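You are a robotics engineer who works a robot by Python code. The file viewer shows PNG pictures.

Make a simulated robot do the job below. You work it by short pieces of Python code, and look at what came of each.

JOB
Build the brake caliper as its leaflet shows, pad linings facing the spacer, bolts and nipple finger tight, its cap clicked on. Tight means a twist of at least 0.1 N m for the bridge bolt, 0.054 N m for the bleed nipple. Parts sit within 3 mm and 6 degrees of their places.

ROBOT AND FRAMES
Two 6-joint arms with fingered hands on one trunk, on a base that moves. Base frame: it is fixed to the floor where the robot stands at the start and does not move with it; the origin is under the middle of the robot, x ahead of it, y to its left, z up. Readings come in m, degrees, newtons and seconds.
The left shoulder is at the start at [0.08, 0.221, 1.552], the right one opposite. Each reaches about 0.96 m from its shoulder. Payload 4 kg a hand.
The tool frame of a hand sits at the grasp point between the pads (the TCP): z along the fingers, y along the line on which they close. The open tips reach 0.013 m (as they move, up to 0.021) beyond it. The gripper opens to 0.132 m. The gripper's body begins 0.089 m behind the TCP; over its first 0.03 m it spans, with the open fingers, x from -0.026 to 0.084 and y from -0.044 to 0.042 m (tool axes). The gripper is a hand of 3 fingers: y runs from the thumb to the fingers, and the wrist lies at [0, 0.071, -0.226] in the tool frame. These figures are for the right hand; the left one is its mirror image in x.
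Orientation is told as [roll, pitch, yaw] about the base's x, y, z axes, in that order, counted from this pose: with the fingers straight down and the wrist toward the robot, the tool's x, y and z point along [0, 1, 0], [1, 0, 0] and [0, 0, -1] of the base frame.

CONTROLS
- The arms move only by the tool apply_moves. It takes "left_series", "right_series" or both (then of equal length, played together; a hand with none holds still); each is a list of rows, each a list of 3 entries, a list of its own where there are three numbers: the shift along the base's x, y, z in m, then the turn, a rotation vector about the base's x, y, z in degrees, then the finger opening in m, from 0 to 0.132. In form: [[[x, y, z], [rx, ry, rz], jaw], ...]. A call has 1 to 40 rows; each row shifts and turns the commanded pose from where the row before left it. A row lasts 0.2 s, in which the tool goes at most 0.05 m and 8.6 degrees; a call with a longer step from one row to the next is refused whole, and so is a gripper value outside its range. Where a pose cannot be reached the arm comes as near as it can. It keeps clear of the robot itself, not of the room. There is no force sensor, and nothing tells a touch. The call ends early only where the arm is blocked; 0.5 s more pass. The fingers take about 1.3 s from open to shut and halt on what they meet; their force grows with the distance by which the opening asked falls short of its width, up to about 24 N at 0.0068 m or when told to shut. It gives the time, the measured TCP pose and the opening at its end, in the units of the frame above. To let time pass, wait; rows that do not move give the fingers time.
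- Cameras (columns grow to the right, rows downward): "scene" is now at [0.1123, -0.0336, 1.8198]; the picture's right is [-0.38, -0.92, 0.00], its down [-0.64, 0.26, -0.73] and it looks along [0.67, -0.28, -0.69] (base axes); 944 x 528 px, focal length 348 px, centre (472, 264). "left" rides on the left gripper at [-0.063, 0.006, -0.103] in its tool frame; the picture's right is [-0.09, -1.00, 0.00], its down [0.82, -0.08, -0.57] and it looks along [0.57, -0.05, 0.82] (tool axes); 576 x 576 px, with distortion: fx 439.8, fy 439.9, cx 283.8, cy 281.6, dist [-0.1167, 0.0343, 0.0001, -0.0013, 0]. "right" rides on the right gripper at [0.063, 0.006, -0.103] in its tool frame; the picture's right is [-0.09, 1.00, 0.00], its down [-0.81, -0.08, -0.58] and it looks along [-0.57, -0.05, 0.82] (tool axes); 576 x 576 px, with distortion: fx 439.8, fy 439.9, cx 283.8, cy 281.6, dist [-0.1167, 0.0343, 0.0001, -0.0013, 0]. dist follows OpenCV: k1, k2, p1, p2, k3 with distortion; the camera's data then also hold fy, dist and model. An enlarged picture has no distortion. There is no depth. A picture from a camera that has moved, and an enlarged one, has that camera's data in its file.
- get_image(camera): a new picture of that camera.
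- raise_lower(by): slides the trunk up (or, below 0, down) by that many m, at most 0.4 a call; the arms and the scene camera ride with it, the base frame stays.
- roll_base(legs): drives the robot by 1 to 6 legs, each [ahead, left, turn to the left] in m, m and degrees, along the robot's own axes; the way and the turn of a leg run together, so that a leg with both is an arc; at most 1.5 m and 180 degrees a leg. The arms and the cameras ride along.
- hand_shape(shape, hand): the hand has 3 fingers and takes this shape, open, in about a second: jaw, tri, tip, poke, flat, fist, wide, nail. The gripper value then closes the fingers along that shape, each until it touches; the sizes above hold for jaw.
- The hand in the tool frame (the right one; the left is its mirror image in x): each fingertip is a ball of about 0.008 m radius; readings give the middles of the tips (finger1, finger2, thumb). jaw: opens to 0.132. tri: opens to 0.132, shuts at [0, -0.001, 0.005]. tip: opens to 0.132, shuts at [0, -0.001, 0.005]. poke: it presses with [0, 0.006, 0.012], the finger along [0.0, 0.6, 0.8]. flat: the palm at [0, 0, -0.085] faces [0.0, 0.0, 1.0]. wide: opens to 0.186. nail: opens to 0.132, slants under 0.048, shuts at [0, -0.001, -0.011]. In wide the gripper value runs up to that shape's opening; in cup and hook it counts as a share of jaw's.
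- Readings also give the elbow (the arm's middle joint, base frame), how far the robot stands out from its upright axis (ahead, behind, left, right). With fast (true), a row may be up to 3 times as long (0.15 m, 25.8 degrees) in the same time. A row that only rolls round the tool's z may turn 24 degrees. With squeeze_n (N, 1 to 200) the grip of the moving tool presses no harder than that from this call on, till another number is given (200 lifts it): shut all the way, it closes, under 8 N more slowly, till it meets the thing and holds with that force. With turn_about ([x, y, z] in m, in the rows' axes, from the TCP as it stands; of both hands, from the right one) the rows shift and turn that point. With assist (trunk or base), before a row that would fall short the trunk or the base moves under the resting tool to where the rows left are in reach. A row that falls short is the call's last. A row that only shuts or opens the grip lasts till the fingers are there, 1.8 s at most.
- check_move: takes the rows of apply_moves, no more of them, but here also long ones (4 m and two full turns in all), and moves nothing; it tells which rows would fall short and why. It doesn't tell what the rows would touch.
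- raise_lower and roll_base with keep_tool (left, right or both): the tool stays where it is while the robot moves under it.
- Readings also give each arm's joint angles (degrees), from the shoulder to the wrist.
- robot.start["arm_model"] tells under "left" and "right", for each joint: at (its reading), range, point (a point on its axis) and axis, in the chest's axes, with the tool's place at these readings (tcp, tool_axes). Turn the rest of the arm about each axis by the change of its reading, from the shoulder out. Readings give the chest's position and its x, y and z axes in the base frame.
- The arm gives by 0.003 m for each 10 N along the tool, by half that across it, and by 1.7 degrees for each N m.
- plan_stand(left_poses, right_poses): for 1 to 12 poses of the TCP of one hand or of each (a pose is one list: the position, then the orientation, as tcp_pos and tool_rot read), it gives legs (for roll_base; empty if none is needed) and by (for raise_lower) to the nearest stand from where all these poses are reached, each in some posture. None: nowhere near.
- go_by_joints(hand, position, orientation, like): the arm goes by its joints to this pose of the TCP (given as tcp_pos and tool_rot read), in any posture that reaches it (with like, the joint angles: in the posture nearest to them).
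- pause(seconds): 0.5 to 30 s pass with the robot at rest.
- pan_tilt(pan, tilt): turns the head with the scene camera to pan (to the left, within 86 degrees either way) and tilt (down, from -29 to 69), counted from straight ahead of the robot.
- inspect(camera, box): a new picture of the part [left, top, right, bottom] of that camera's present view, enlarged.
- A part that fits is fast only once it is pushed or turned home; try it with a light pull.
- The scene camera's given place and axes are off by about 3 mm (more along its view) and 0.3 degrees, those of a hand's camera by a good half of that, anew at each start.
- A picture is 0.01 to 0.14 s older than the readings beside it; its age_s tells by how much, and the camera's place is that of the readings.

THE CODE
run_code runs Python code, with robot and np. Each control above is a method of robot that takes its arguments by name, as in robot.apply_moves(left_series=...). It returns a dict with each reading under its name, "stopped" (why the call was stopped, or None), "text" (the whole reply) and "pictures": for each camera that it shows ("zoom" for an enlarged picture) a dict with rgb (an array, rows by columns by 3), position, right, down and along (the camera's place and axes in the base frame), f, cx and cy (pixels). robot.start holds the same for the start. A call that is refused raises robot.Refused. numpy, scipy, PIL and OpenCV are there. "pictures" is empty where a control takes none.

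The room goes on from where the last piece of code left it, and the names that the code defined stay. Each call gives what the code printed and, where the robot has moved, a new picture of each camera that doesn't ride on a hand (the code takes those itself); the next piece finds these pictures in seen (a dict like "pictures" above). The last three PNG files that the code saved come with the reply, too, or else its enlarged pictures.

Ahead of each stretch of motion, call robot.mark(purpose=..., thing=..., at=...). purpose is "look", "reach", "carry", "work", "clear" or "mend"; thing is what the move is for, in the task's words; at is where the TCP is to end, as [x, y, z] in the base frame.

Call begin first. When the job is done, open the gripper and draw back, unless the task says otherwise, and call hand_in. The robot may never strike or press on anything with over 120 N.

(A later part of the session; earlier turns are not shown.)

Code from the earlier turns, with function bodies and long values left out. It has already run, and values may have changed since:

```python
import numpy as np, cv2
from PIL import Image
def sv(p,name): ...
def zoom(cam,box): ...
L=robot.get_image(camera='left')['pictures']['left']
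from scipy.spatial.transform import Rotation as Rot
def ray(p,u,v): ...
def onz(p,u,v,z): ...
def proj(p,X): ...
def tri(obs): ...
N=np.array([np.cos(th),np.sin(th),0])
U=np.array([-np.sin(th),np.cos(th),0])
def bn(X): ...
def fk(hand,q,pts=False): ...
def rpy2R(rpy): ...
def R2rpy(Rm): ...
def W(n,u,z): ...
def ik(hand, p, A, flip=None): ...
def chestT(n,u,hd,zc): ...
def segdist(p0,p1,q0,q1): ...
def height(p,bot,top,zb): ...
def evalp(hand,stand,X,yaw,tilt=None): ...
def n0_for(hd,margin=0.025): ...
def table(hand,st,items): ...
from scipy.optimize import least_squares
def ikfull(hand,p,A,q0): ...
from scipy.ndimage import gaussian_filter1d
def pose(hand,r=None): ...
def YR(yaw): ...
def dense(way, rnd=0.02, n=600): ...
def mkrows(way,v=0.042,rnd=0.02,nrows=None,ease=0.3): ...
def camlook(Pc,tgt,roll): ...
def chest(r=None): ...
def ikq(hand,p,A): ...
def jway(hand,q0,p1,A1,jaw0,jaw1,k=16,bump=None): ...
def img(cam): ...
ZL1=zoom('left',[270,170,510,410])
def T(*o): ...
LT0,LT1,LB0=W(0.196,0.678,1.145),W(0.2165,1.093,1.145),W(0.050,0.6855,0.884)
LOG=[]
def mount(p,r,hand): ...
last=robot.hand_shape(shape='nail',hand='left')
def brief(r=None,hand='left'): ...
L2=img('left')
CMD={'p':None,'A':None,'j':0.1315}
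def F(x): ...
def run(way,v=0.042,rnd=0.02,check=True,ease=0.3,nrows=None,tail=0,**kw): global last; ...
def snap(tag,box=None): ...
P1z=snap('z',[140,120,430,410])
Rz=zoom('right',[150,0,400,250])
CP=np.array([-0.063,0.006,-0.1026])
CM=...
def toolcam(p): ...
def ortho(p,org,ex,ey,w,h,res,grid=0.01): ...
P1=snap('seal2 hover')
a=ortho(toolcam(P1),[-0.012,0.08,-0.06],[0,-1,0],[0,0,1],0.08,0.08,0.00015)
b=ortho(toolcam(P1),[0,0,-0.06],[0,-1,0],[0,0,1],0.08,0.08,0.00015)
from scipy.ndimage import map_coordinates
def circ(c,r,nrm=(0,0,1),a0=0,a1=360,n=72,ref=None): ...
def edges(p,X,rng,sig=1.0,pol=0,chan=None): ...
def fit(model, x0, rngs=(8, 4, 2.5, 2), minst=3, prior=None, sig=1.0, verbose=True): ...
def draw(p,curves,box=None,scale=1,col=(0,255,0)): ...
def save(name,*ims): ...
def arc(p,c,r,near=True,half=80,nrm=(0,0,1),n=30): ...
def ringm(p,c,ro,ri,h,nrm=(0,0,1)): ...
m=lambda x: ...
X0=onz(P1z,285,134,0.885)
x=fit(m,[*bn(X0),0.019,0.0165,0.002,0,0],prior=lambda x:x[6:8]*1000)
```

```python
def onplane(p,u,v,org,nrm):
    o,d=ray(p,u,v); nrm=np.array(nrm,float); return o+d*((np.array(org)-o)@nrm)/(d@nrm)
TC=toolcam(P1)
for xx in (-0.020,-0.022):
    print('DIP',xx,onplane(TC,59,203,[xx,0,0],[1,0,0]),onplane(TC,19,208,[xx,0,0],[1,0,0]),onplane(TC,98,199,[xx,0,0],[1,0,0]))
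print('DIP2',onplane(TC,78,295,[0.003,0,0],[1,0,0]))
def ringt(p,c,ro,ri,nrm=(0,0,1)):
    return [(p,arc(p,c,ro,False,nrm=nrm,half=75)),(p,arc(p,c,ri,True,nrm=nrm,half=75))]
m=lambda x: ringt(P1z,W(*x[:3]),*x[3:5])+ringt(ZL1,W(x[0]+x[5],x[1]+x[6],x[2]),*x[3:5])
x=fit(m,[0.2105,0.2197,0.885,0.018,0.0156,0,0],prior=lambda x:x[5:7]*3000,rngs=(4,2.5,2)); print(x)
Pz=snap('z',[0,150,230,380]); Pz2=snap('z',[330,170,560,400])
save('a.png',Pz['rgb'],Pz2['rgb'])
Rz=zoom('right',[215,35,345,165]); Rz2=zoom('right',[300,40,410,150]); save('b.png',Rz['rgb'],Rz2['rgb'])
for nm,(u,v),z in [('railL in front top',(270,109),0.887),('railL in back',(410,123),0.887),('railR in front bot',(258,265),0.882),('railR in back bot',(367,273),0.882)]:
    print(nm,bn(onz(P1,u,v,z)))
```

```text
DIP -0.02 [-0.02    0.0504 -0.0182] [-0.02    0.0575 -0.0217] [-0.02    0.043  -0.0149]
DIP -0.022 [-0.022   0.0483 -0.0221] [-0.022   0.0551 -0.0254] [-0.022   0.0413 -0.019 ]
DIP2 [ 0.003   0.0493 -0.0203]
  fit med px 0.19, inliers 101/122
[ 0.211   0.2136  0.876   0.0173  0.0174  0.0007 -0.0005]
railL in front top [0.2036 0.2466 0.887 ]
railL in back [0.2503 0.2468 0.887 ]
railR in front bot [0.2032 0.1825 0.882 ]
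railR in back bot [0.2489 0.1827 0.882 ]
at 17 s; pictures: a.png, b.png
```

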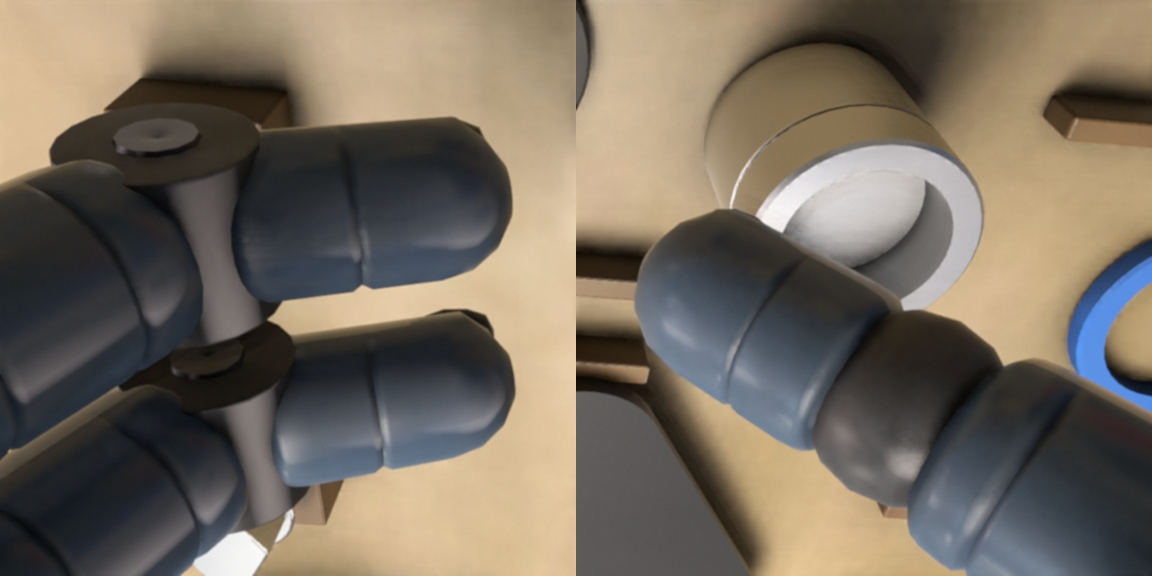

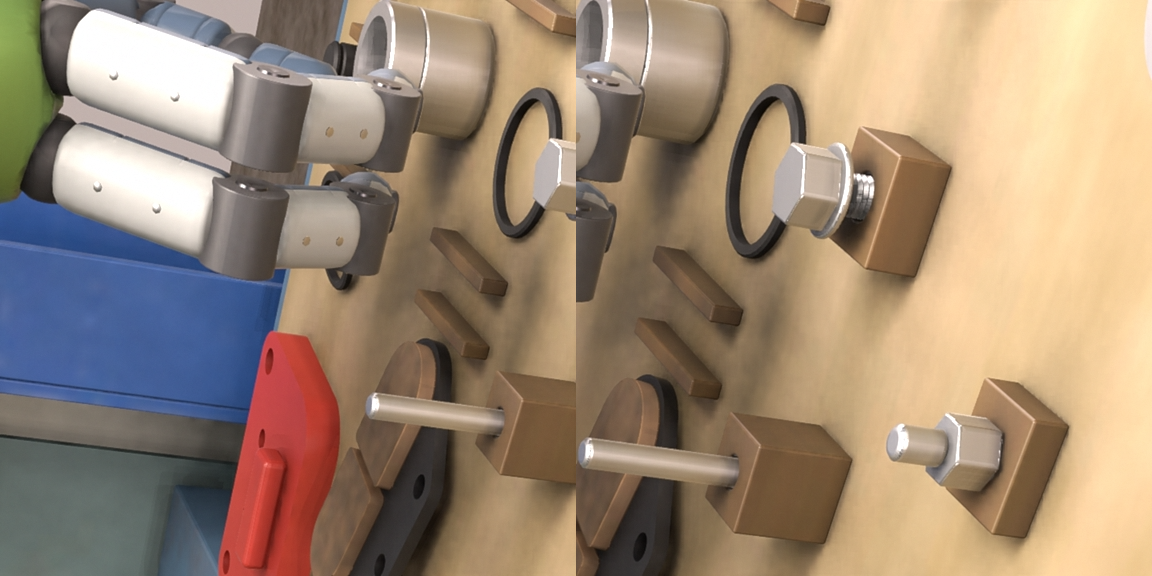

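```python
GR=(0.33,0.33,0.33)
def ringt(p,c,ro,ri,nrm=(0,0,1),half=70):
    return [(p,arc(p,c,ro,False,nrm=nrm,half=half),-1,GR),(p,arc(p,c,ri,True,nrm=nrm,half=half),1,GR),(p,arc(p,c,ro,True,nrm=nrm,half=40),1,GR),(p,arc(p,c,ri,False,nrm=nrm,half=40),-1,GR)]
m=lambda x: ringt(P1z,W(*x[:3]),*x[3:5])+ringt(ZL1,W(x[0]+x[5],x[1]+x[6],x[2]),*x[3:5])
x=fit(m,[0.2104,0.2198,0.885,0.018,0.0156,0,0],prior=lambda x:x[5:7]*3000,rngs=(3,2,2)); print(x)
print(T((P1z,285,134),(Rz2,190,171)))
A=YR(-197); c=W(0.2104,0.2198,0)
tgt=c+A@np.array([0,-0.0012,0]); tgt[2]=0.886
run([(tgt+[0,0,0.02],A,0.041),(tgt,A,0.041)],v=0.03,rnd=0.01)
P2=snap('seal2 low'); P2z=snap('z',[150,150,420,420]); save('a.png',P2['rgb'],P2z['rgb'])
Rz=zoom('right',[280,40,390,150]); sv(Rz,'b.png')
```

```text
fit med px 0.54, inliers 82/242
[ 0.2108  0.2176  0.8812  0.0182  0.0159  0.0008 -0.    ]
(array([0.2102, 0.2226, 0.8916]), array([0.1, 0.1]))
t 18.9 stopped None | tcp [0.2115 0.2199 0.8866] rot [0.1, 0.0, 163.1] open 0.0421 tips [[-0.0122, 0.0289, -0.0109], [0.0125, 0.0289, -0.0104], [0.0005, -0.0299, -0.0118]] q [4.4, 15.0, 0.0, 66.9, -40.5, -76.7, -92.9] chest z 1.5517 {}
   err mm (n,u,z) [ 0.  -0.4  0.6] rows 7
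at 19 s; pictures: scene, a.png, b.png
```

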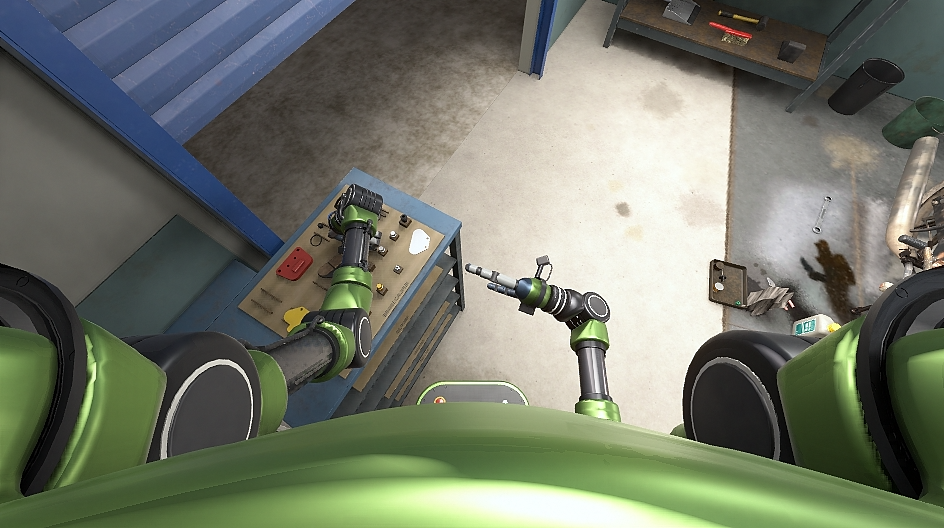

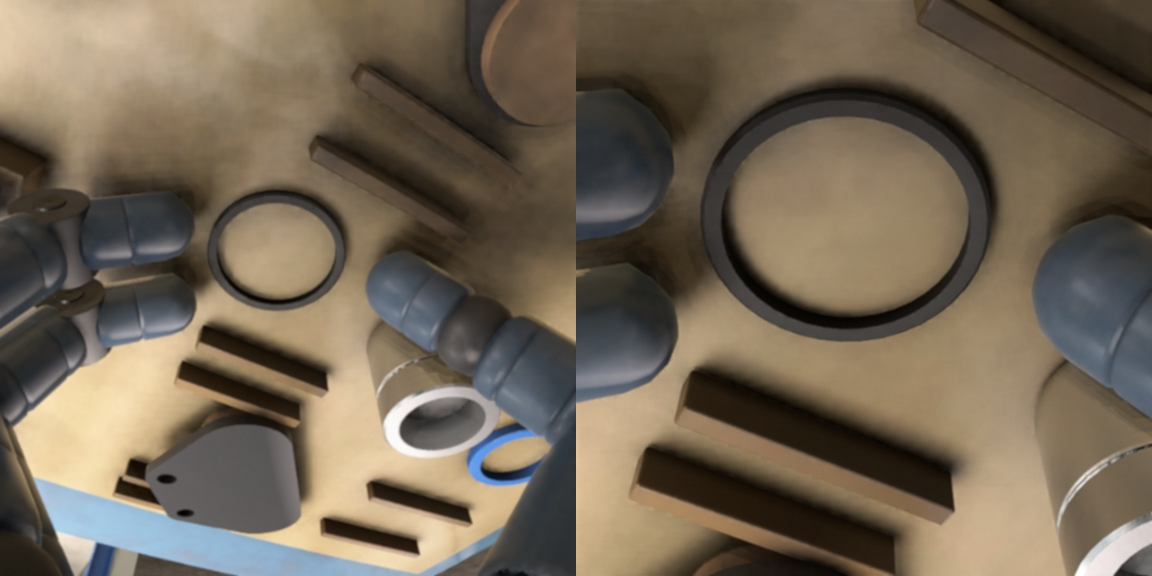

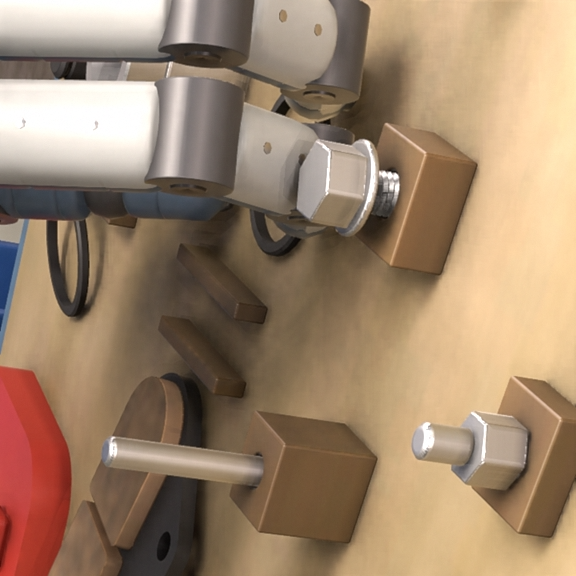

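```python
m=lambda x: ringt(P2z,W(*x[:3]),*x[3:5])+ringt(P1z,W(x[0]+x[5],x[1]+x[6],x[2]+x[7]),*x[3:5])+ringt(ZL1,W(x[0]+x[8],x[1]+x[9],x[2]+x[10]),*x[3:5])
best=None
X,e=tri([(P2z,271,217),(P1z,285,134)]); print(bn(X),e)
for z0 in (0.881,0.885):
    a=bn(onz(P2z,271,219,z0)); b=bn(onz(P1z,285,137,z0)); c_=bn(onz(ZL1,117,229,z0))
    x=fit(m,[*a,0.018,0.0156,*(b-a),*(c_-a)],prior=lambda x:x[5:]*1500,rngs=(4,3,2,2)); print(x)
save('a.png',draw(P2z,[a[1] for a in m(x)[:4]],[110,70,430,360],2),draw(P1z,[a[1] for a in m(x)[4:8]],[170,20,400,250],2))
print(P2z['position'],P2z['cmd']+P2z['cmdA']@CP,P1z['position'],P1z['cmd']+P1z['cmdA']@CP)
```

```text
[0.2104 0.2199 0.8855] [np.float64(0.00014100620083117317), np.float64(0.00014100620083108754)]
  fit med px 0.28, inliers 236/366
[ 0.2114  0.2176  0.8831  0.0181  0.0159 -0.0007 -0.0013 -0.004  -0.0008 -0.0011  0.0002]
  fit med px 0.28, inliers 223/366
[ 0.2066  0.2268  0.8992  0.0158  0.0138  0.0034 -0.0019 -0.0001 -0.001   0.0111  0.0176]
[ 0.7089 -0.2942  0.9896] [ 0.7084 -0.2941  0.9886] [ 0.7311 -0.3047  1.0342] [ 0.7308 -0.3035  1.0326]
at 19 s; pictures: a.png
```

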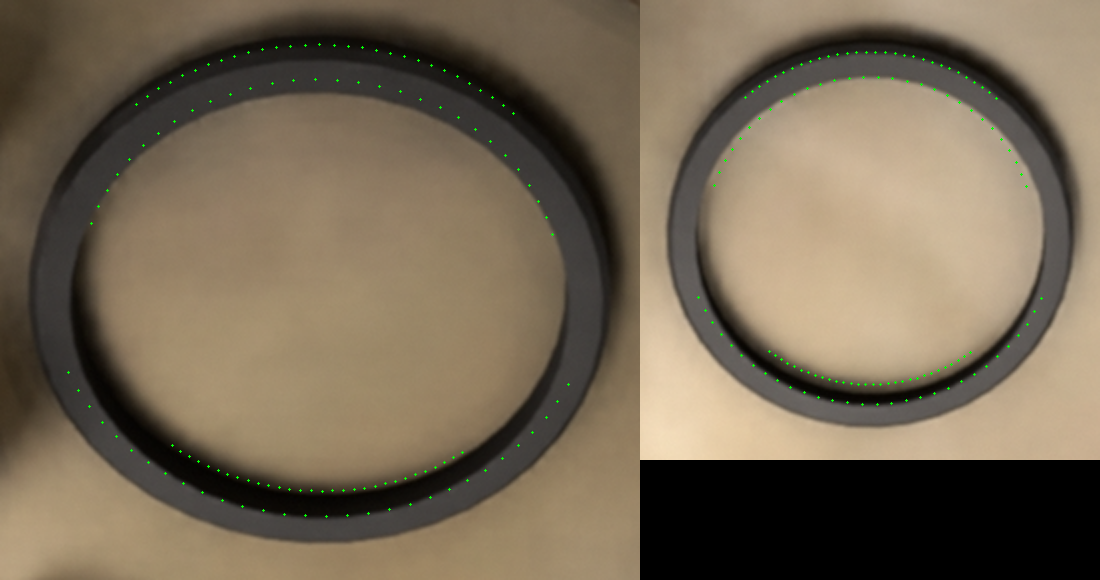

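```python
import itertools
_G={}
def grads(p,chan,sig):
    k=(id(p['rgb']),None if chan is None else tuple(chan),sig)
    if k not in _G:
        if len(_G)>60: _G.clear()
        im=p['rgb'].astype(np.float32)
        if chan is not None: im=(im@np.array(chan,np.float32))[...,None]
        im=cv2.GaussianBlur(im,(0,0),sig).reshape(im.shape); _G[k]=(np.gradient(im,axis=1),np.gradient(im,axis=0),p['rgb'])
    return _G[k]
def score(ms,sig=1.5):
    tot=0
    for m_ in ms:
        p,X=m_[:2]; pol=m_[2] if len(m_)>2 else 0; chan=m_[3] if len(m_)>3 else None
        gx,gy,_=grads(p,chan,sig); uv=proj(p,X); tg=np.gradient(uv,axis=0); tg/=np.linalg.norm(tg,axis=1)[:,None]+1e-12
        i=np.clip(np.round(uv[:,1]).astype(int),0,gx.shape[0]-1); j=np.clip(np.round(uv[:,0]).astype(int),0,gx.shape[1]-1)
        d=gx[i,j]*tg[:,1:2]-gy[i,j]*tg[:,0:1]
        v=np.linalg.norm(d,axis=1) if pol==0 else pol*d[:,0]
        tot+=(np.sign(v)*np.sqrt(np.abs(v))).sum()
    return tot
def coarse(model,x0,span,sig=2,iters=600,seed=0):
    from scipy.optimize import differential_evolution
    x0=np.array(x0,float); span=np.array(span,float); fr=span>0
    def g(y):
        x=x0.copy(); x[fr]=y; return -score(model(x),sig)
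    s=differential_evolution(g,list(zip((x0-span)[fr],(x0+span)[fr])),maxiter=40,popsize=12,tol=0.002,seed=seed,polish=False)
    x=x0.copy(); x[fr]=s.x; return x
def cfit(model,x0,span,sig=2,rngs=(3,2,2),**k):
    x=coarse(model,x0,span,sig); fr=np.array(span)>0
    def mm(y):
        z=x.copy(); z[fr]=y; return model(z)
    y=fit(mm,x[fr],rngs=rngs,**k); x[fr]=y; return x
RES=[]
for p in (P2z,P1z,ZL1):
    m=lambda x: ringt(p,W(*x[:3]),*x[3:5])
    x=cfit(m,[0.2104,0.2198,0.885,0.018,0.0158],[0.003,0.004,0,0.001,0.001]); print(x); RES.append((p,x))
save('a.png',draw(P2z,[a[1] for a in ringt(P2z,W(*RES[0][1][:3]),*RES[0][1][3:])],[110,70,430,360],2),draw(P1z,[a[1] for a in ringt(P1z,W(*RES[1][1][:3]),*RES[1][1][3:])],[170,20,400,250],2))
print(T(*[(p,*proj(p,W(*x[:3]))) for p,x in RES]))
for p,x in RES: print('R per height',x[3]/(p['position'][2]-0.885),p['position'][2])
```

```text
fit med px 0.45, inliers 65/120
[0.2119 0.2164 0.885  0.0179 0.0155]
  fit med px 0.49, inliers 104/120
[0.2106 0.2176 0.885  0.0186 0.0164]
  fit med px 0.26, inliers 103/120
[0.2106 0.2164 0.885  0.017  0.0169]
(array([0.2101, 0.2198, 0.8905]), array([0.3, 0.3, 0.4]))
R per height 0.17130844314466762 0.9896
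R per height 0.1249413386020203 1.0342
R per height 0.06638880728080843 1.1406
at 19 s; pictures: a.png
```

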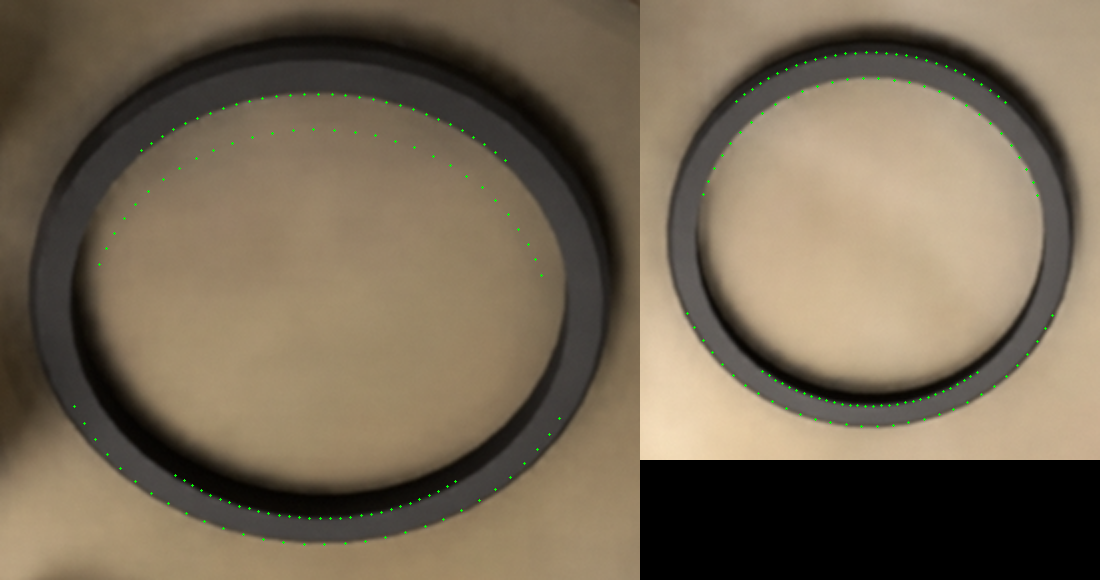

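```python
RES=[]
for p in (P2z,P1z,ZL1):
    m=lambda x: ringt(p,W(*x[:3]),x[3],x[3]*x[4])
    x=cfit(m,[0.2104,0.2195,0.891,0.018,0.88],[0.002,0.003,0,0.0015,0.02]); print(x); RES.append((p,x))
save('a.png',draw(P2z,[a[1] for a in ringt(P2z,W(*RES[0][1][:3]),RES[0][1][3],RES[0][1][3]*RES[0][1][4])],[110,70,430,360],2))
print(T(*[(p,*proj(p,W(*x[:3]))) for p,x in RES]))
k=[x[3]/(p['position'][2]-0.891) for p,x in RES]; h=[p['position'][2] for p,x in RES]
print(np.polyfit(1/np.array(k),h,1),k)
```

```text
fit med px 0.27, inliers 107/120
[0.2096 0.2208 0.891  0.0179 0.8808]
  fit med px 0.52, inliers 109/120
[0.2104 0.2202 0.891  0.0179 0.8778]
  fit med px 0.24, inliers 120/120
[0.2094 0.2214 0.891  0.0176 0.8732]
(array([0.2104, 0.2186, 0.8869]), array([0.3, 0.2, 0.4]))
[0.0174 0.8945] [np.float64(0.18153639761039653), np.float64(0.12495282472736831), np.float64(0.07047351151218972)]
at 19 s; pictures: a.png
```

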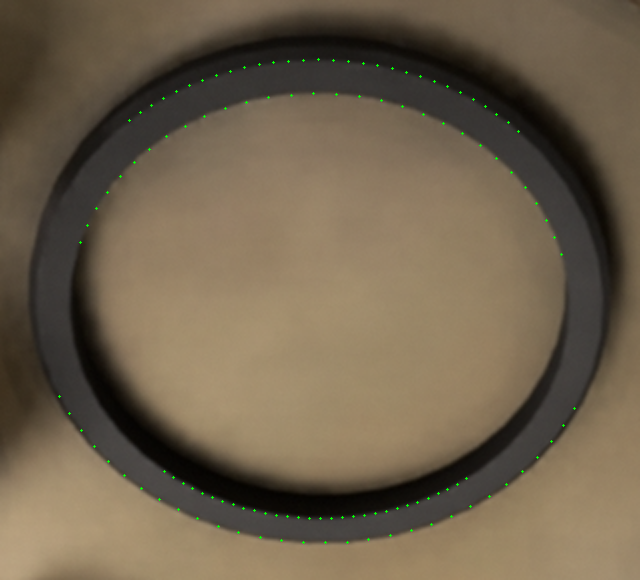

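```python
def rel(d,j=None,dyaw=0,n=1,tail=0,**kw):
    global last
    j=CMD['j'] if j is None else j; d=np.array(d,float); dw=d[0]*N+d[1]*U+np.array([0,0,d[2]])
    rows=[[F(dw/n),[0,0,dyaw/n],float(j)] for i in range(n)]+[[[0,0,0],[0,0,0],float(j)]]*tail
    last=robot.apply_moves(left_series=rows,**kw)
    CMD['p']=CMD['p']+dw; CMD['A']=Rot.from_euler('z',dyaw,degrees=True).as_matrix()@CMD['A']; CMD['j']=j
    brief(); print('   err mm',np.round((bn(pose('left')[0])-bn(CMD['p']))*1000,1))
def ring_tool(p,z0,r=0.0179,k=0.88,span=(0.003,0.003,0.004),x0=(0,0.001),tilt=0):
    tc=toolcam(p)
    def m(x): return ringt(tc,np.array(x[:3]),r,r*k,nrm=(x[3],x[4],-1))
    x=cfit(m,[*x0,z0,0,0],[*span,tilt,tilt]); return x,m(x)
x,_=ring_tool(P2z,-0.004); print('tool',x)
rel([0,0.0005,-0.0015])
P3z=snap('z',[150,150,420,420]); x,mm=ring_tool(P3z,-0.005); print('tool',x)
save('a.png',P2z['rgb'],P3z['rgb'])
```

```text
fit med px 0.26, inliers 105/120
tool [-0.0014  0.0022 -0.0038  0.      0.    ]
t 19.2 stopped None | tcp [0.2115 0.2199 0.8864] rot [0.1, 0.1, 163.0] open 0.0421 tips [[-0.0122, 0.0289, -0.0109], [0.0125, 0.0289, -0.0104], [0.0005, -0.0299, -0.0118]] q [4.4, 14.9, 0.0, 66.9, -40.5, -76.6, -92.9] chest z 1.5517 {}
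   err mm [-0.  -0.8  1.9]
  fit med px 0.37, inliers 108/120
tool [-0.0013  0.0022 -0.0038  0.      0.    ]
at 19 s; pictures: scene, a.png
```

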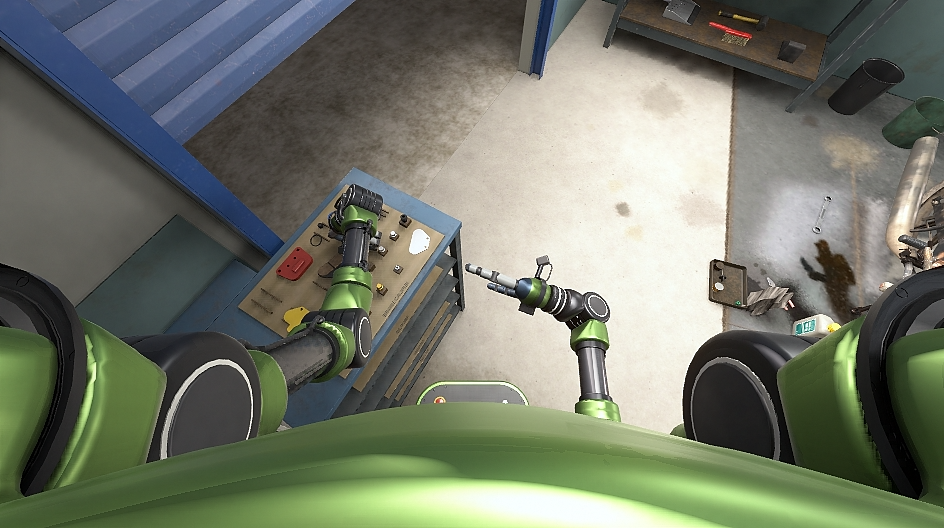

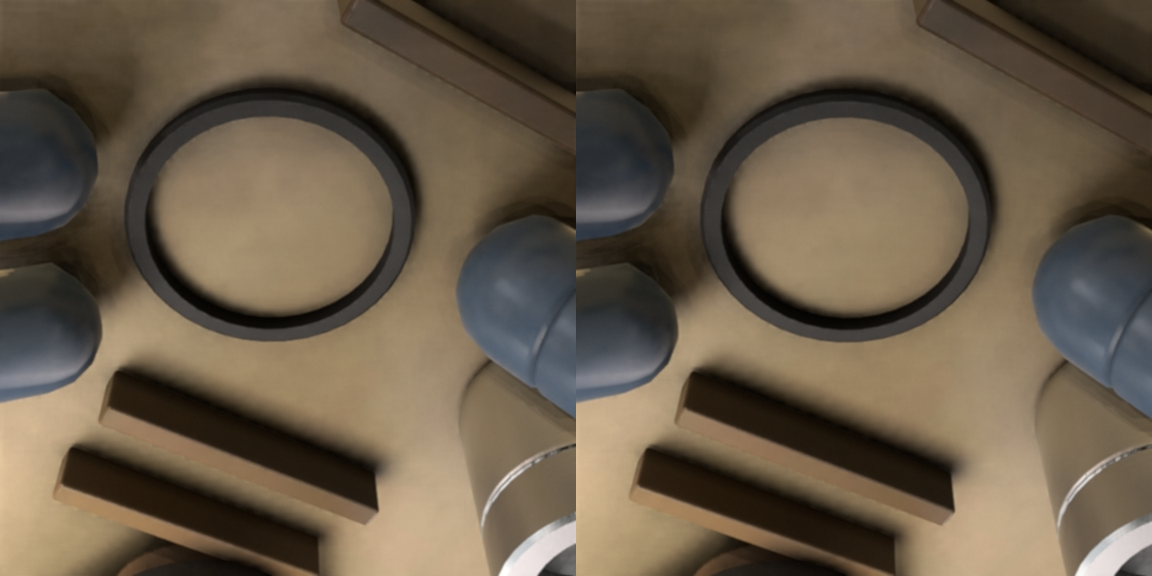

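```python
P4z=snap('z',[150,150,420,420]); x,mm=ring_tool(P4z,-0.005); print('tool',x,P4z['position'],P2z['position'])
save('a.png',P2z['rgb'],P4z['rgb'])
```

```text
fit med px 0.37, inliers 108/120
tool [-0.0013  0.0022 -0.0038  0.      0.    ] [ 0.7089 -0.2941  0.9894] [ 0.7089 -0.2942  0.9896]
at 19 s; pictures: a.png
```

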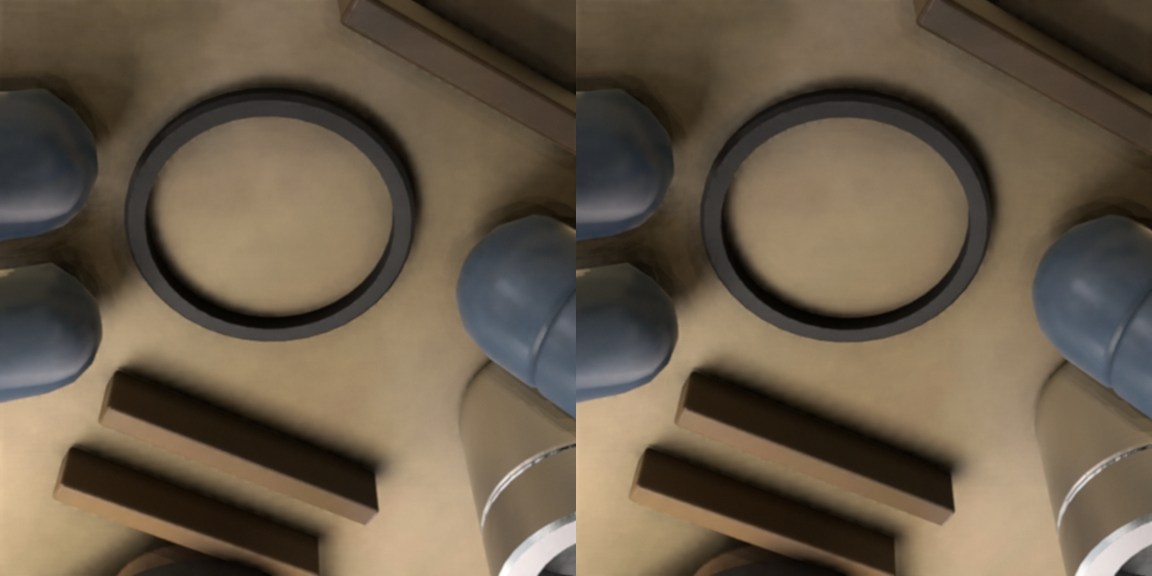

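```python
last=robot.pause(seconds=0.6); brief()
P4z=snap('z',[150,150,420,420]); x,mm=ring_tool(P4z,-0.005); print('tool',x,P4z['position'],P2z['position'])
```

```text
t 19.8 stopped None | tcp [0.2117 0.2201 0.8862] rot [0.2, 0.3, 163.0] open 0.0421 tips [[-0.0122, 0.0289, -0.0109], [0.0125, 0.0289, -0.0104], [0.0005, -0.0299, -0.0118]] q [4.4, 14.9, 0.0, 66.9, -40.6, -76.5, -92.8] chest z 1.5517 {}
  fit med px 0.26, inliers 107/120
tool [-0.0012  0.0025 -0.0041  0.      0.    ] [ 0.709  -0.294   0.9892] [ 0.7089 -0.2942  0.9896]
at 20 s; pictures: scene, 091_zoom.png
```

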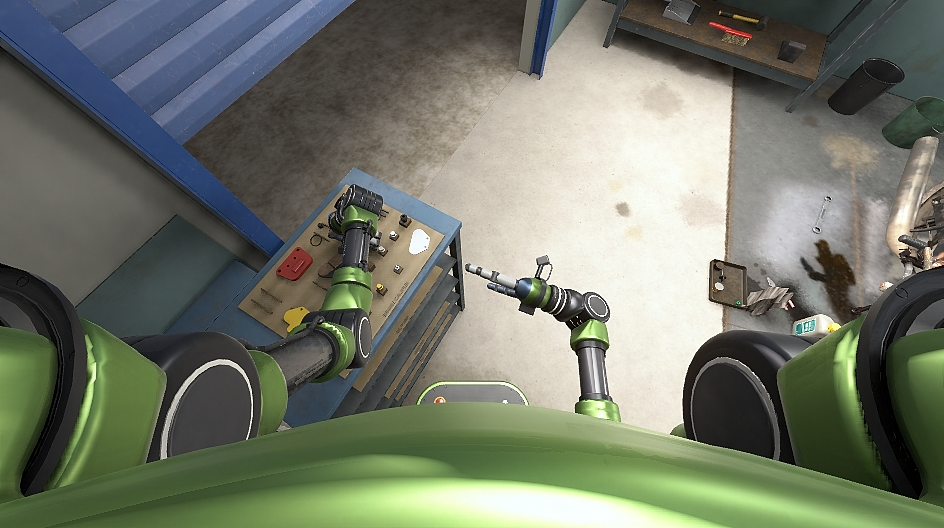

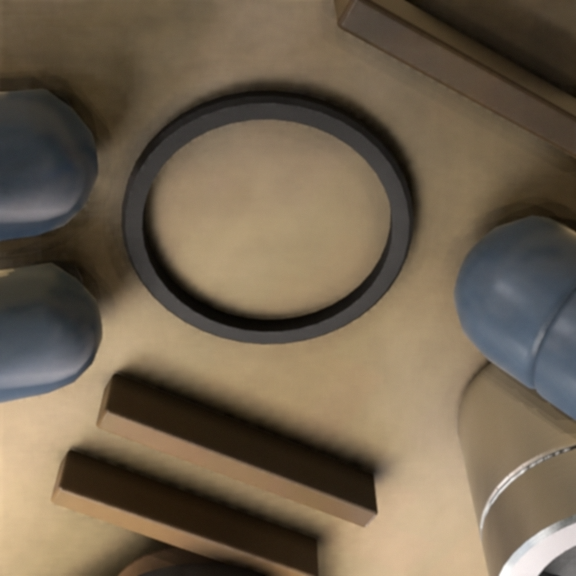

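```python
ZMAT=0.8887
rel([0,0,0],j=0.0,squeeze_n=5)
Pa=snap('z',[150,150,420,420])
robot.mark(purpose='carry',thing='piston seal',at=F(W(0.346,0.829,0.935)))
rel([0,0,0.04],n=5,tail=1)
Pb=snap('z',[150,150,420,420]); save('a.png',Pa['rgb'],Pb['rgb'])
sv(zoom('right',[240,40,370,170]),'b.png')
```

```text
t 21.3 stopped None | tcp [0.2127 0.2217 0.8874] rot [0.2, 0.3, 163.1] open 0.0216 tips [[-0.0119, 0.0222, -0.0105], [0.0125, 0.0212, -0.0104], [0.0004, -0.0184, -0.0124]] q [4.5, 14.9, 0.0, 67.0, -40.7, -76.6, -92.9] chest z 1.5523 {}
   err mm [1.2 1.  2.9]
t 22.8 stopped None | tcp [0.213  0.2211 0.9261] rot [0.1, 0.0, 163.0] open 0.022 tips [[-0.0128, 0.0206, -0.0107], [0.0118, 0.0209, -0.0103], [0.0002, -0.0188, -0.012]] q [4.5, 13.6, 0.0, 75.3, -39.6, -82.0, -97.6] chest z 1.5513 {}
   err mm [1.5 0.3 1.6]
at 23 s; pictures: scene, a.png, b.png
```

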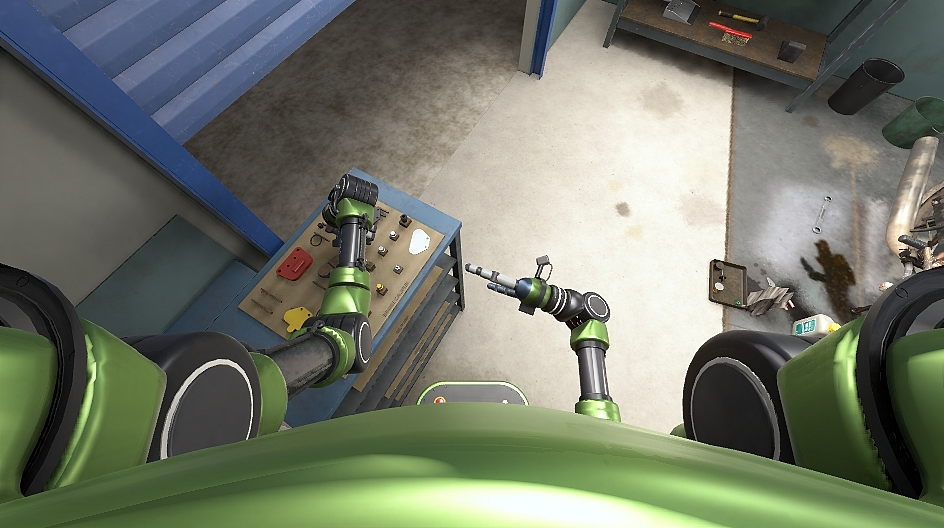

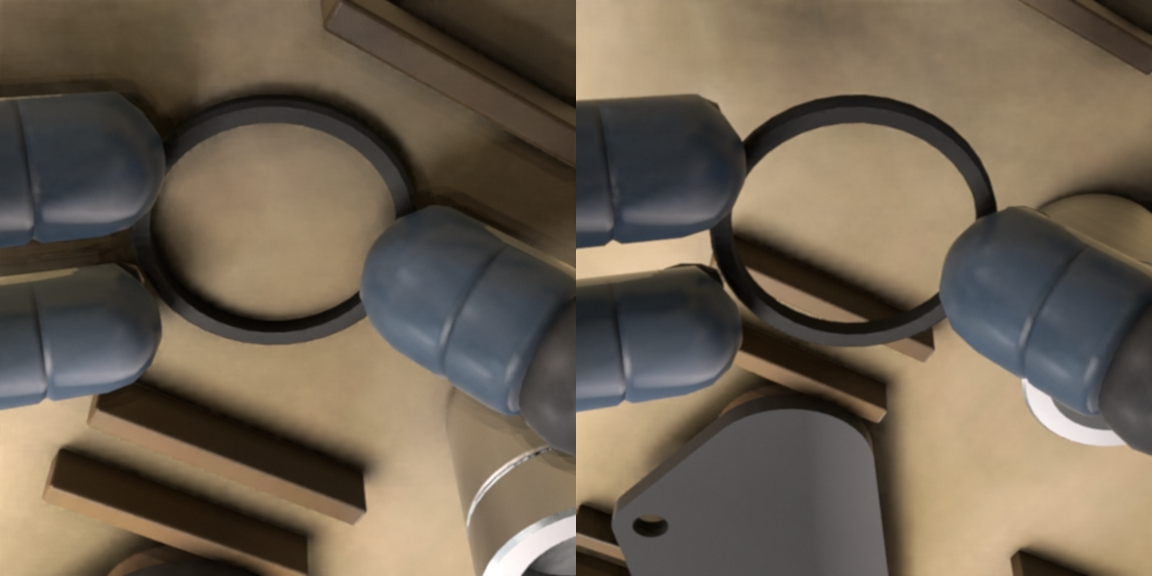

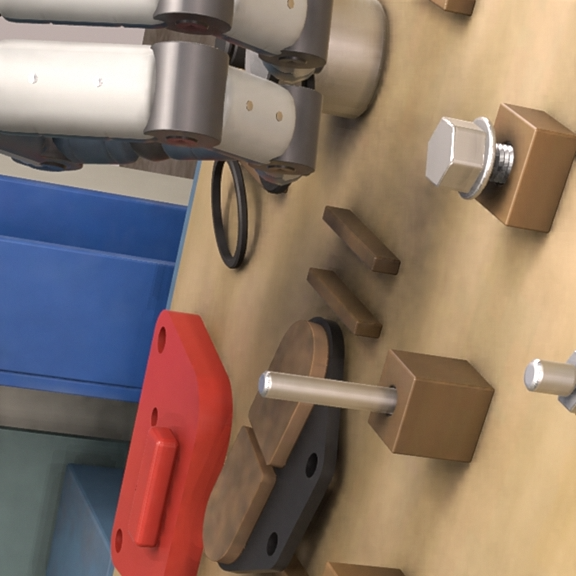

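```python
LB1=W(0.068,1.10,0.884)
def _leafpts():
    P=[]
    for a in np.linspace(0,1,85):
        t=LT0+a*(LT1-LT0); b=LB0+a*(LB1-LB0)
        for c in (np.linspace(0,1,50) if a==0 else [0.4,0.55,0.7,0.8,0.9,0.95,1]): P.append(b+c*(t-b))
    for uu in np.arange(0.76,1.0,0.02):
        for c in np.linspace(0,1,12): P.append(W(0.232,uu,0.886)*(1-c)+W(0.16,uu,1.075)*c)
    return np.array(P)
LP=_leafpts()
def capd(P,a,b,r):
    v=b-a; t=np.clip((P-a)@v/(v@v+1e-12),0,1)[:,None]; return np.linalg.norm(P-(a+t*v),axis=1).min()-r
def clear(p,A,zc=None):
    c,Rc=chest(); c=c.copy()
    if zc is not None: c[2]=zc
    s=ik('left',Rc.T@(p-c),Rc.T@A)
    if s is None: return None
    w=Rc@s['w']+c; f=Rc@s['f']; a=Rc@s['a']; el=Rc@s['el']+c
    cl=min(capd(LP,w-0.33*f,w,0.037),capd(LP,w,w,0.052),capd(LP,w,w+0.11*a,0.04),capd(LP,el,el,0.065),capd(LP,p+A@[0,0,-0.13],p+A@[-0.07,0,-0.105],0.025),capd(LP,p+A@[0,-0.06,-0.04],p+A@[0,0.06,-0.04],0.03))
    return dict(cl=cl,q6=s['q6'],D=s['D'],q1=s['q1'],q4=s['q4'])
def pathcheck(way,zc=None,rnd=0.06,start=None,show=False):
    w=[start or (CMD['p'],CMD['A'],CMD['j'])]+list(way); rows,ps=mkrows(w,rnd=rnd,v=0.03)
    E=[clear(p,A,zc) for p,A in ps]
    if any(e is None for e in E): print('unreachable at',[i for i,e in enumerate(E) if e is None],'of',len(E)); E=[e for e in E if e]
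    o=dict(cl=min(e['cl'] for e in E),q6=max(e['q6'] for e in E),D=max(e['D'] for e in E),q1=max(e['q1'] for e in E))
    print('path: clearance %.3f  wrist %.0f  reach %.3f  q1 %.0f'%(o['cl'],o['q6'],o['D'],o['q1']))
    if show: print([ (round(e['cl']*1000),round(e['q6'])) for e in E])
    return o
def trunk(by,keep=None):
    global last
    z0=last['chest position'][2]
    last=robot.raise_lower(by=float(by),**({'keep_tool':keep} if keep else {}))
    if keep not in ('left','both'): CMD['p']=CMD['p']+[0,0,by]
    brief(); print('   err mm',np.round((bn(pose('left')[0])-bn(CMD['p']))*1000,1),last['trunk travel left (down, up)'])
way=[(W(0.25,0.30,1.005),YR(-185),0),(W(0.335,0.62,1.02),YR(-115),0),(W(0.346,0.829,1.0),YR(-70.5),0)]
for zc in (1.57,1.585): pathcheck(way,zc,start=(CMD['p']+[0,0,zc-1.552],CMD['A'],0),show=True); print(clear(W(0.346,0.829,0.931),YR(-70.5),zc))
```

```text
path: clearance 0.035  wrist 113  reach 0.662  q1 82
[(252, 83), (249, 84), (247, 85), (244, 86), (240, 88), (237, 90), (233, 91), (230, 93), (226, 95), (222, 97), (219, 98), (215, 100), (199, 101), (182, 103), (165, 104), (149, 105), (133, 106), (119, 107), (105, 108), (94, 109), (83, 110), (74, 111), (68, 112), (59, 112), (48, 113), (40, 113), (36, 113), (35, 113), (35, 113), (38, 113), (40, 113), (42, 113), (44, 113), (46, 113)]
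{'cl': np.float64(0.03453479965009557), 'q6': np.float64(100.1210369102653), 'D': np.float64(0.7004609566830832), 'q1': np.float64(82.15620533356292), 'q4': np.float64(39.52364043929695)}
path: clearance 0.044  wrist 111  reach 0.670  q1 82
[(257, 82), (255, 83), (252, 84), (249, 86), (245, 87), (241, 88), (238, 90), (235, 92), (231, 93), (228, 95), (224, 97), (213, 98), (196, 100), (179, 101), (163, 102), (147, 103), (131, 105), (117, 106), (104, 107), (92, 108), (82, 109), (74, 109), (67, 110), (64, 111), (54, 111), (48, 111), (44, 111), (44, 111), (45, 111), (48, 111), (50, 111), (53, 111), (55, 111), (57, 110)]
{'cl': np.float64(0.050851141466529075), 'q6': np.float64(96.19920621862525), 'D': np.float64(0.7094162644317349), 'q1': np.float64(82.15398910088176), 'q4': np.float64(32.66668734498407)}
at 23 s; pictures: none, as the robot has not moved
```

```python
trunk(0.03)
run(way,rnd=0.06,v=0.04,tail=1)
Q1=snap('cal hover'); Q1z=snap('z',[130,20,430,320]); save('a.png',Q1['rgb'],Q1z['rgb'])
Ra=zoom('right',[0,220,300,520]); Rb=zoom('right',[140,270,260,390]); save('b.png',Ra['rgb'],Rb['rgb'])
```

```text
t 23.9 stopped None | tcp [0.2124 0.2204 0.9547] rot [0.1, 0.0, 163.0] open 0.022 tips [[-0.0128, 0.0206, -0.0107], [0.0118, 0.0209, -0.0103], [0.0002, -0.0188, -0.012]] q [4.5, 13.6, 0.0, 75.4, -39.6, -82.1, -97.6] chest z 1.581 {}
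   err mm [ 0.8 -0.4  0.2] [-0.834, 0.006]
t 30.3 stopped None | tcp [0.3462 0.8287 0.9999] rot [0.2, -0.1, -70.3] open 0.022 tips [[-0.0128, 0.0206, -0.0107], [0.0118, 0.0209, -0.0103], [0.0002, -0.0188, -0.012]] q [82.4, 30.7, 0.0, 57.2, -32.9, -111.1, -57.7] chest z 1.5813 {}
   err mm (n,u,z) [ 0.2 -0.3 -0.1] rows 27
at 30 s; pictures: scene, a.png, b.png
```

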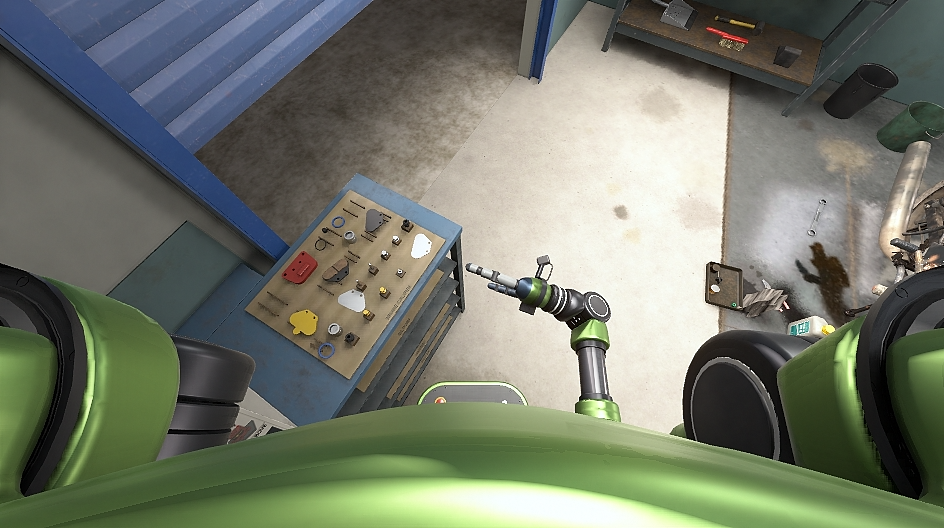

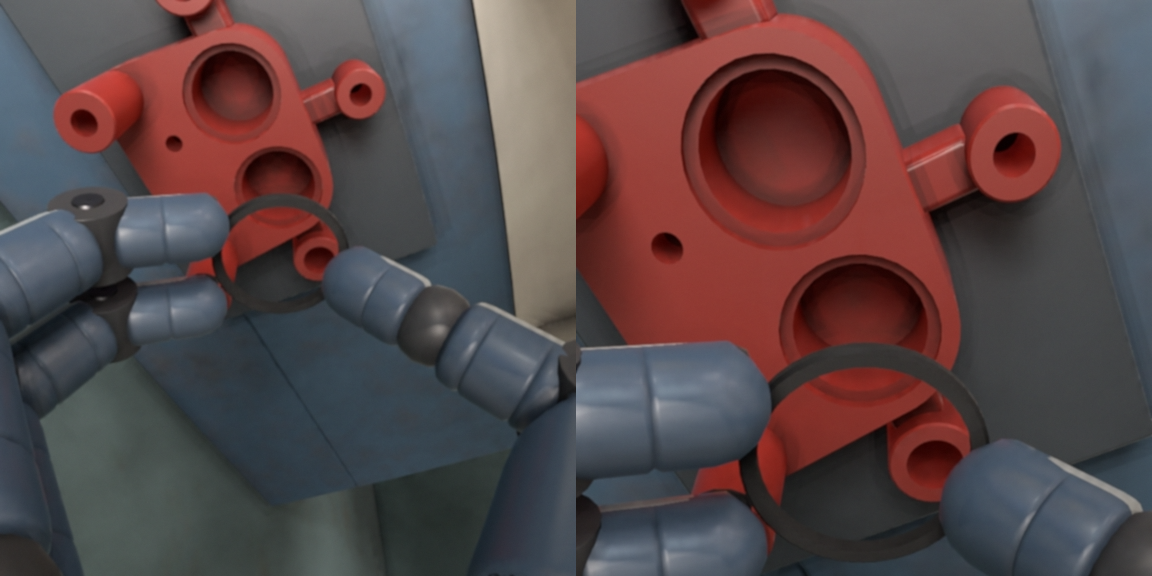

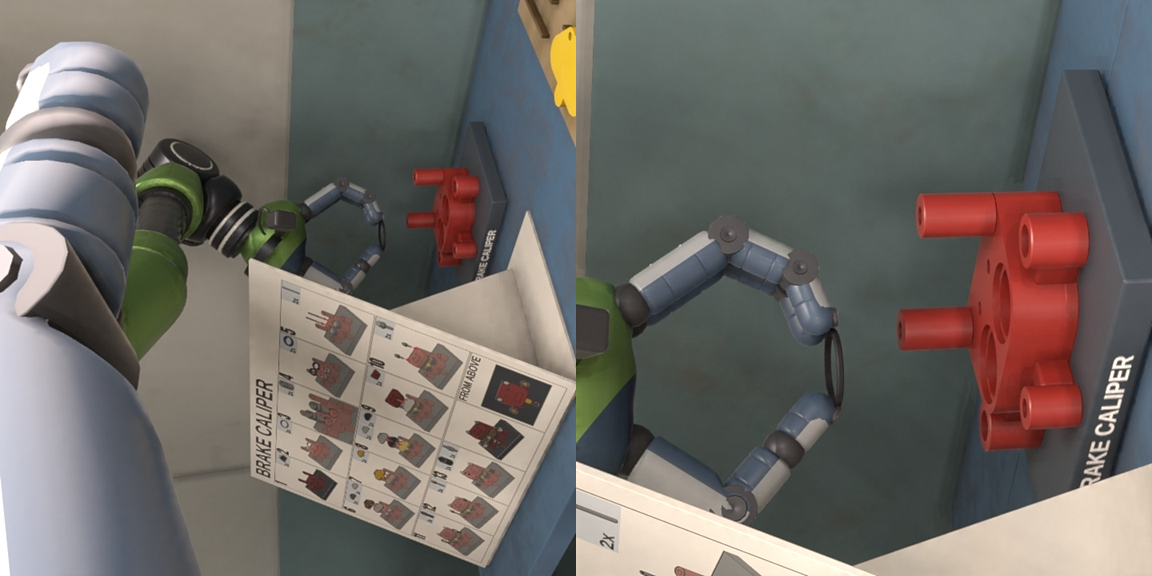

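```python
ZF=0.9335
for nm,uv,z in [('boreR',(198,151),ZF),('boreL',(284,330),ZF),('pinR',(91,248),ZF),('nip',(439,154),0.9273),('earL',(356,464),0.9292)]:
    print(nm,bn(onz(Q1z,*uv,z)))
print('postR',bn(onz(Q1,84,122,0.966)))
print('tri boreR',T((Q1z,198,151),(Rb,1004-576,302)),'nip',T((Q1z,439,154),(Rb,1027-576,407)),'postR',T((Q1,84,122),(Rb,921-576,216)),'pinR',T((Q1z,91,248),(Rb,989-576,266)))
Q2z=snap('z',[170,30,350,210]); Q3z=snap('z',[195,165,375,345]); save('a.png',Q2z['rgb'],Q3z['rgb'])
sv(zoom('right',[190,290,260,360]),'b.png')
SM=zoom('scene',[235,170,455,385]); sv(SM,'c.png')
```

```text
boreR [0.3518 0.793  0.9335]
boreL [0.3521 0.8337 0.9335]
pinR [0.3813 0.8004 0.9335]
nip [0.3086 0.8146 0.9273]
earL [0.3515 0.8757 0.9292]
postR [0.3912 0.7763 0.966 ]
tri boreR (array([0.3515, 0.7934, 0.9327]), array([0.6, 0.6])) nip (array([0.3083, 0.815 , 0.9266]), array([0.3, 0.3])) postR (array([0.3903, 0.7767, 0.9666]), array([0.7, 0.7])) pinR (array([0.3808, 0.8007, 0.9336]), array([0.5, 0.5]))
at 30 s; pictures: a.png, b.png, c.png
```

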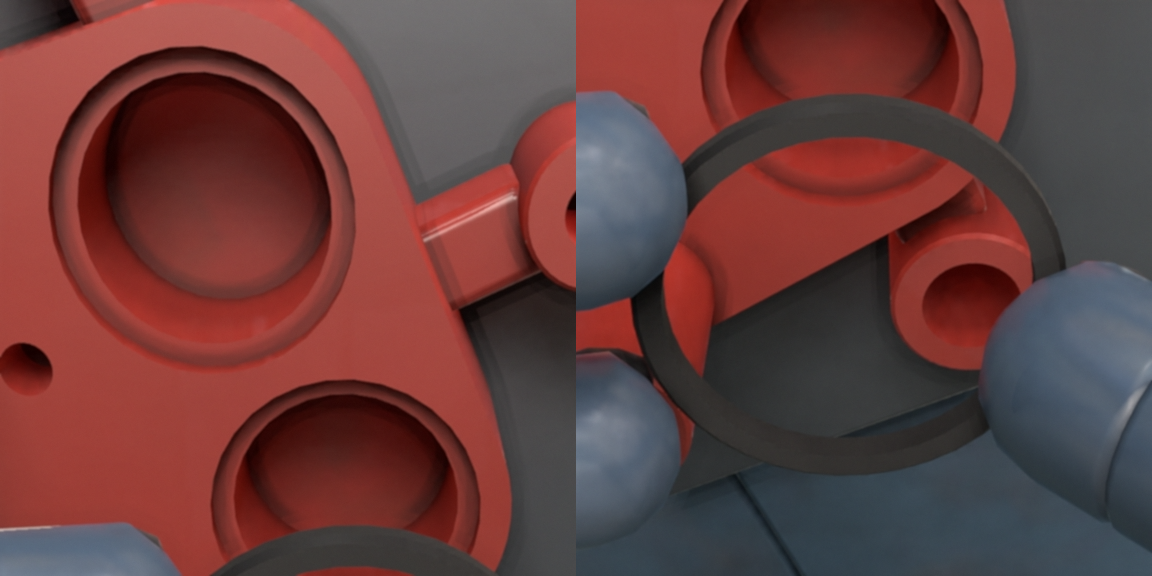

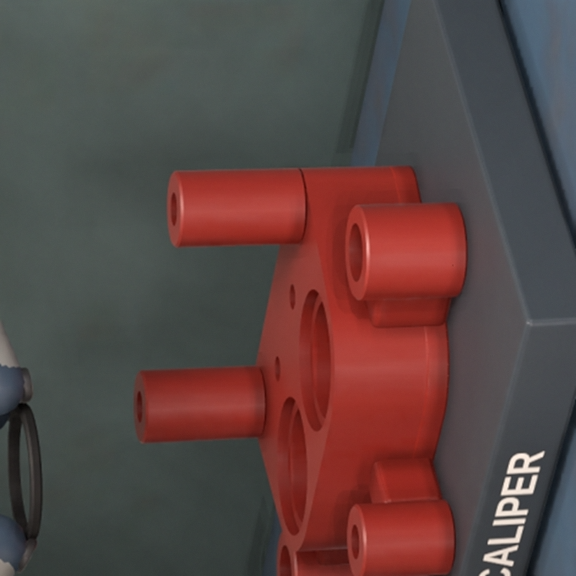

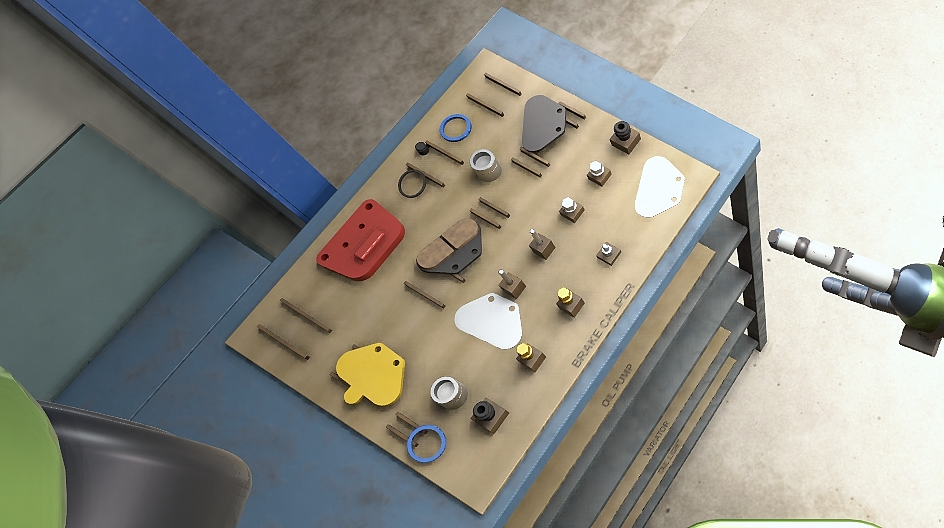

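```python
ZF=0.933; RED=(1,0,0)
def hole(p,c,r,pol=-1,chan=RED,a0=0,a1=360,n=72): return (p,circ(c,r,(0,0,1),a0,a1,n,ref=np.array(p['position'])-c),pol,chan)
cv=[]
m=lambda x:[hole(Q2z,W(x[0],x[1],ZF),x[2])]; xr=cfit(m,[0.3515,0.7932,0.0182],[0.0015,0.0015,0.001]); print('boreR',xr); cv+=[m(xr)[0][1]]
m=lambda x:[hole(Q2z,W(xr[0],xr[1],ZF-x[0]),x[1],a0=-80,a1=80)]; x=cfit(m,[0.0025,0.0155],[0.0015,0.001]); print('ledge',x); cv+=[m(x)[0][1]]
m=lambda x:[hole(Q2z,W(x[0],x[1],ZF),xr[2],a0=-100,a1=100)]; xl=cfit(m,[0.3521,0.8337],[0.0015,0.0015]); print('boreL',xl); cv+=[m(xl)[0][1]]
m=lambda x:[hole(Q1z,W(x[0],x[1],ZF),x[2],n=30)]; x=cfit(m,[0.3813,0.8004,0.003],[0.0015,0.0015,0.001]); print('pinR',x); cv+=[m(x)[0][1]]
tc=toolcam(Q3z)
def ringsil(tc,c,ro,ri,h,nrm=(0,0,-1),half=50):
    nrm=np.array(nrm,float)/np.linalg.norm(nrm); b=c-h*nrm
    return [(tc,arc(tc,c,ro,False,half,nrm)),(tc,arc(tc,b,ro,True,half,nrm)),(tc,arc(tc,c,ri,True,half,nrm)),(tc,arc(tc,b,ri,False,half,nrm))]
tb=toolcam(Pb)
m=lambda x: ringsil(tb,np.array(x[:3]),0.0179,0.01575,x[3],(x[4],x[5],-1),half=58)
xb=cfit(m,[-0.001,0.001,-0.004,0.0022,0,0],[0.002,0.002,0.003,0.0008,0.08,0.08]); print('ring in hand',xb)
save('a.png',draw(Q2z,cv),draw(tb,[a[1] for a in m(xb)]))
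m=lambda x: ringsil(tc,np.array(x[:3]),0.0179,0.01575,xb[3],(x[3],x[4],-1),half=58)
x=fit(m,[*xb[:3],*xb[4:]],rngs=(5,3,2),minst=1.5); print(x); save('b.png',draw(tc,[a[1] for a in m(x)]))
```

```text
fit med px 0.23, inliers 55/72
boreR [0.3525 0.7942 0.0182]
  fit med px 0.25, inliers 72/72
ledge [0.0029 0.0153]
  fit med px 0.25, inliers 72/72
boreL [0.3527 0.835 ]
  fit med px 0.05, inliers 28/30
pinR [0.3815 0.8005 0.0033]
  fit med px 0.26, inliers 99/120
ring in hand [-0.0016  0.0011 -0.0054  0.0029  0.0116 -0.0312]
  fit med px 0.47, inliers 78/120
[-0.0013  0.0012 -0.0052  0.0095 -0.0289]
at 30 s; pictures: a.png, b.png
```

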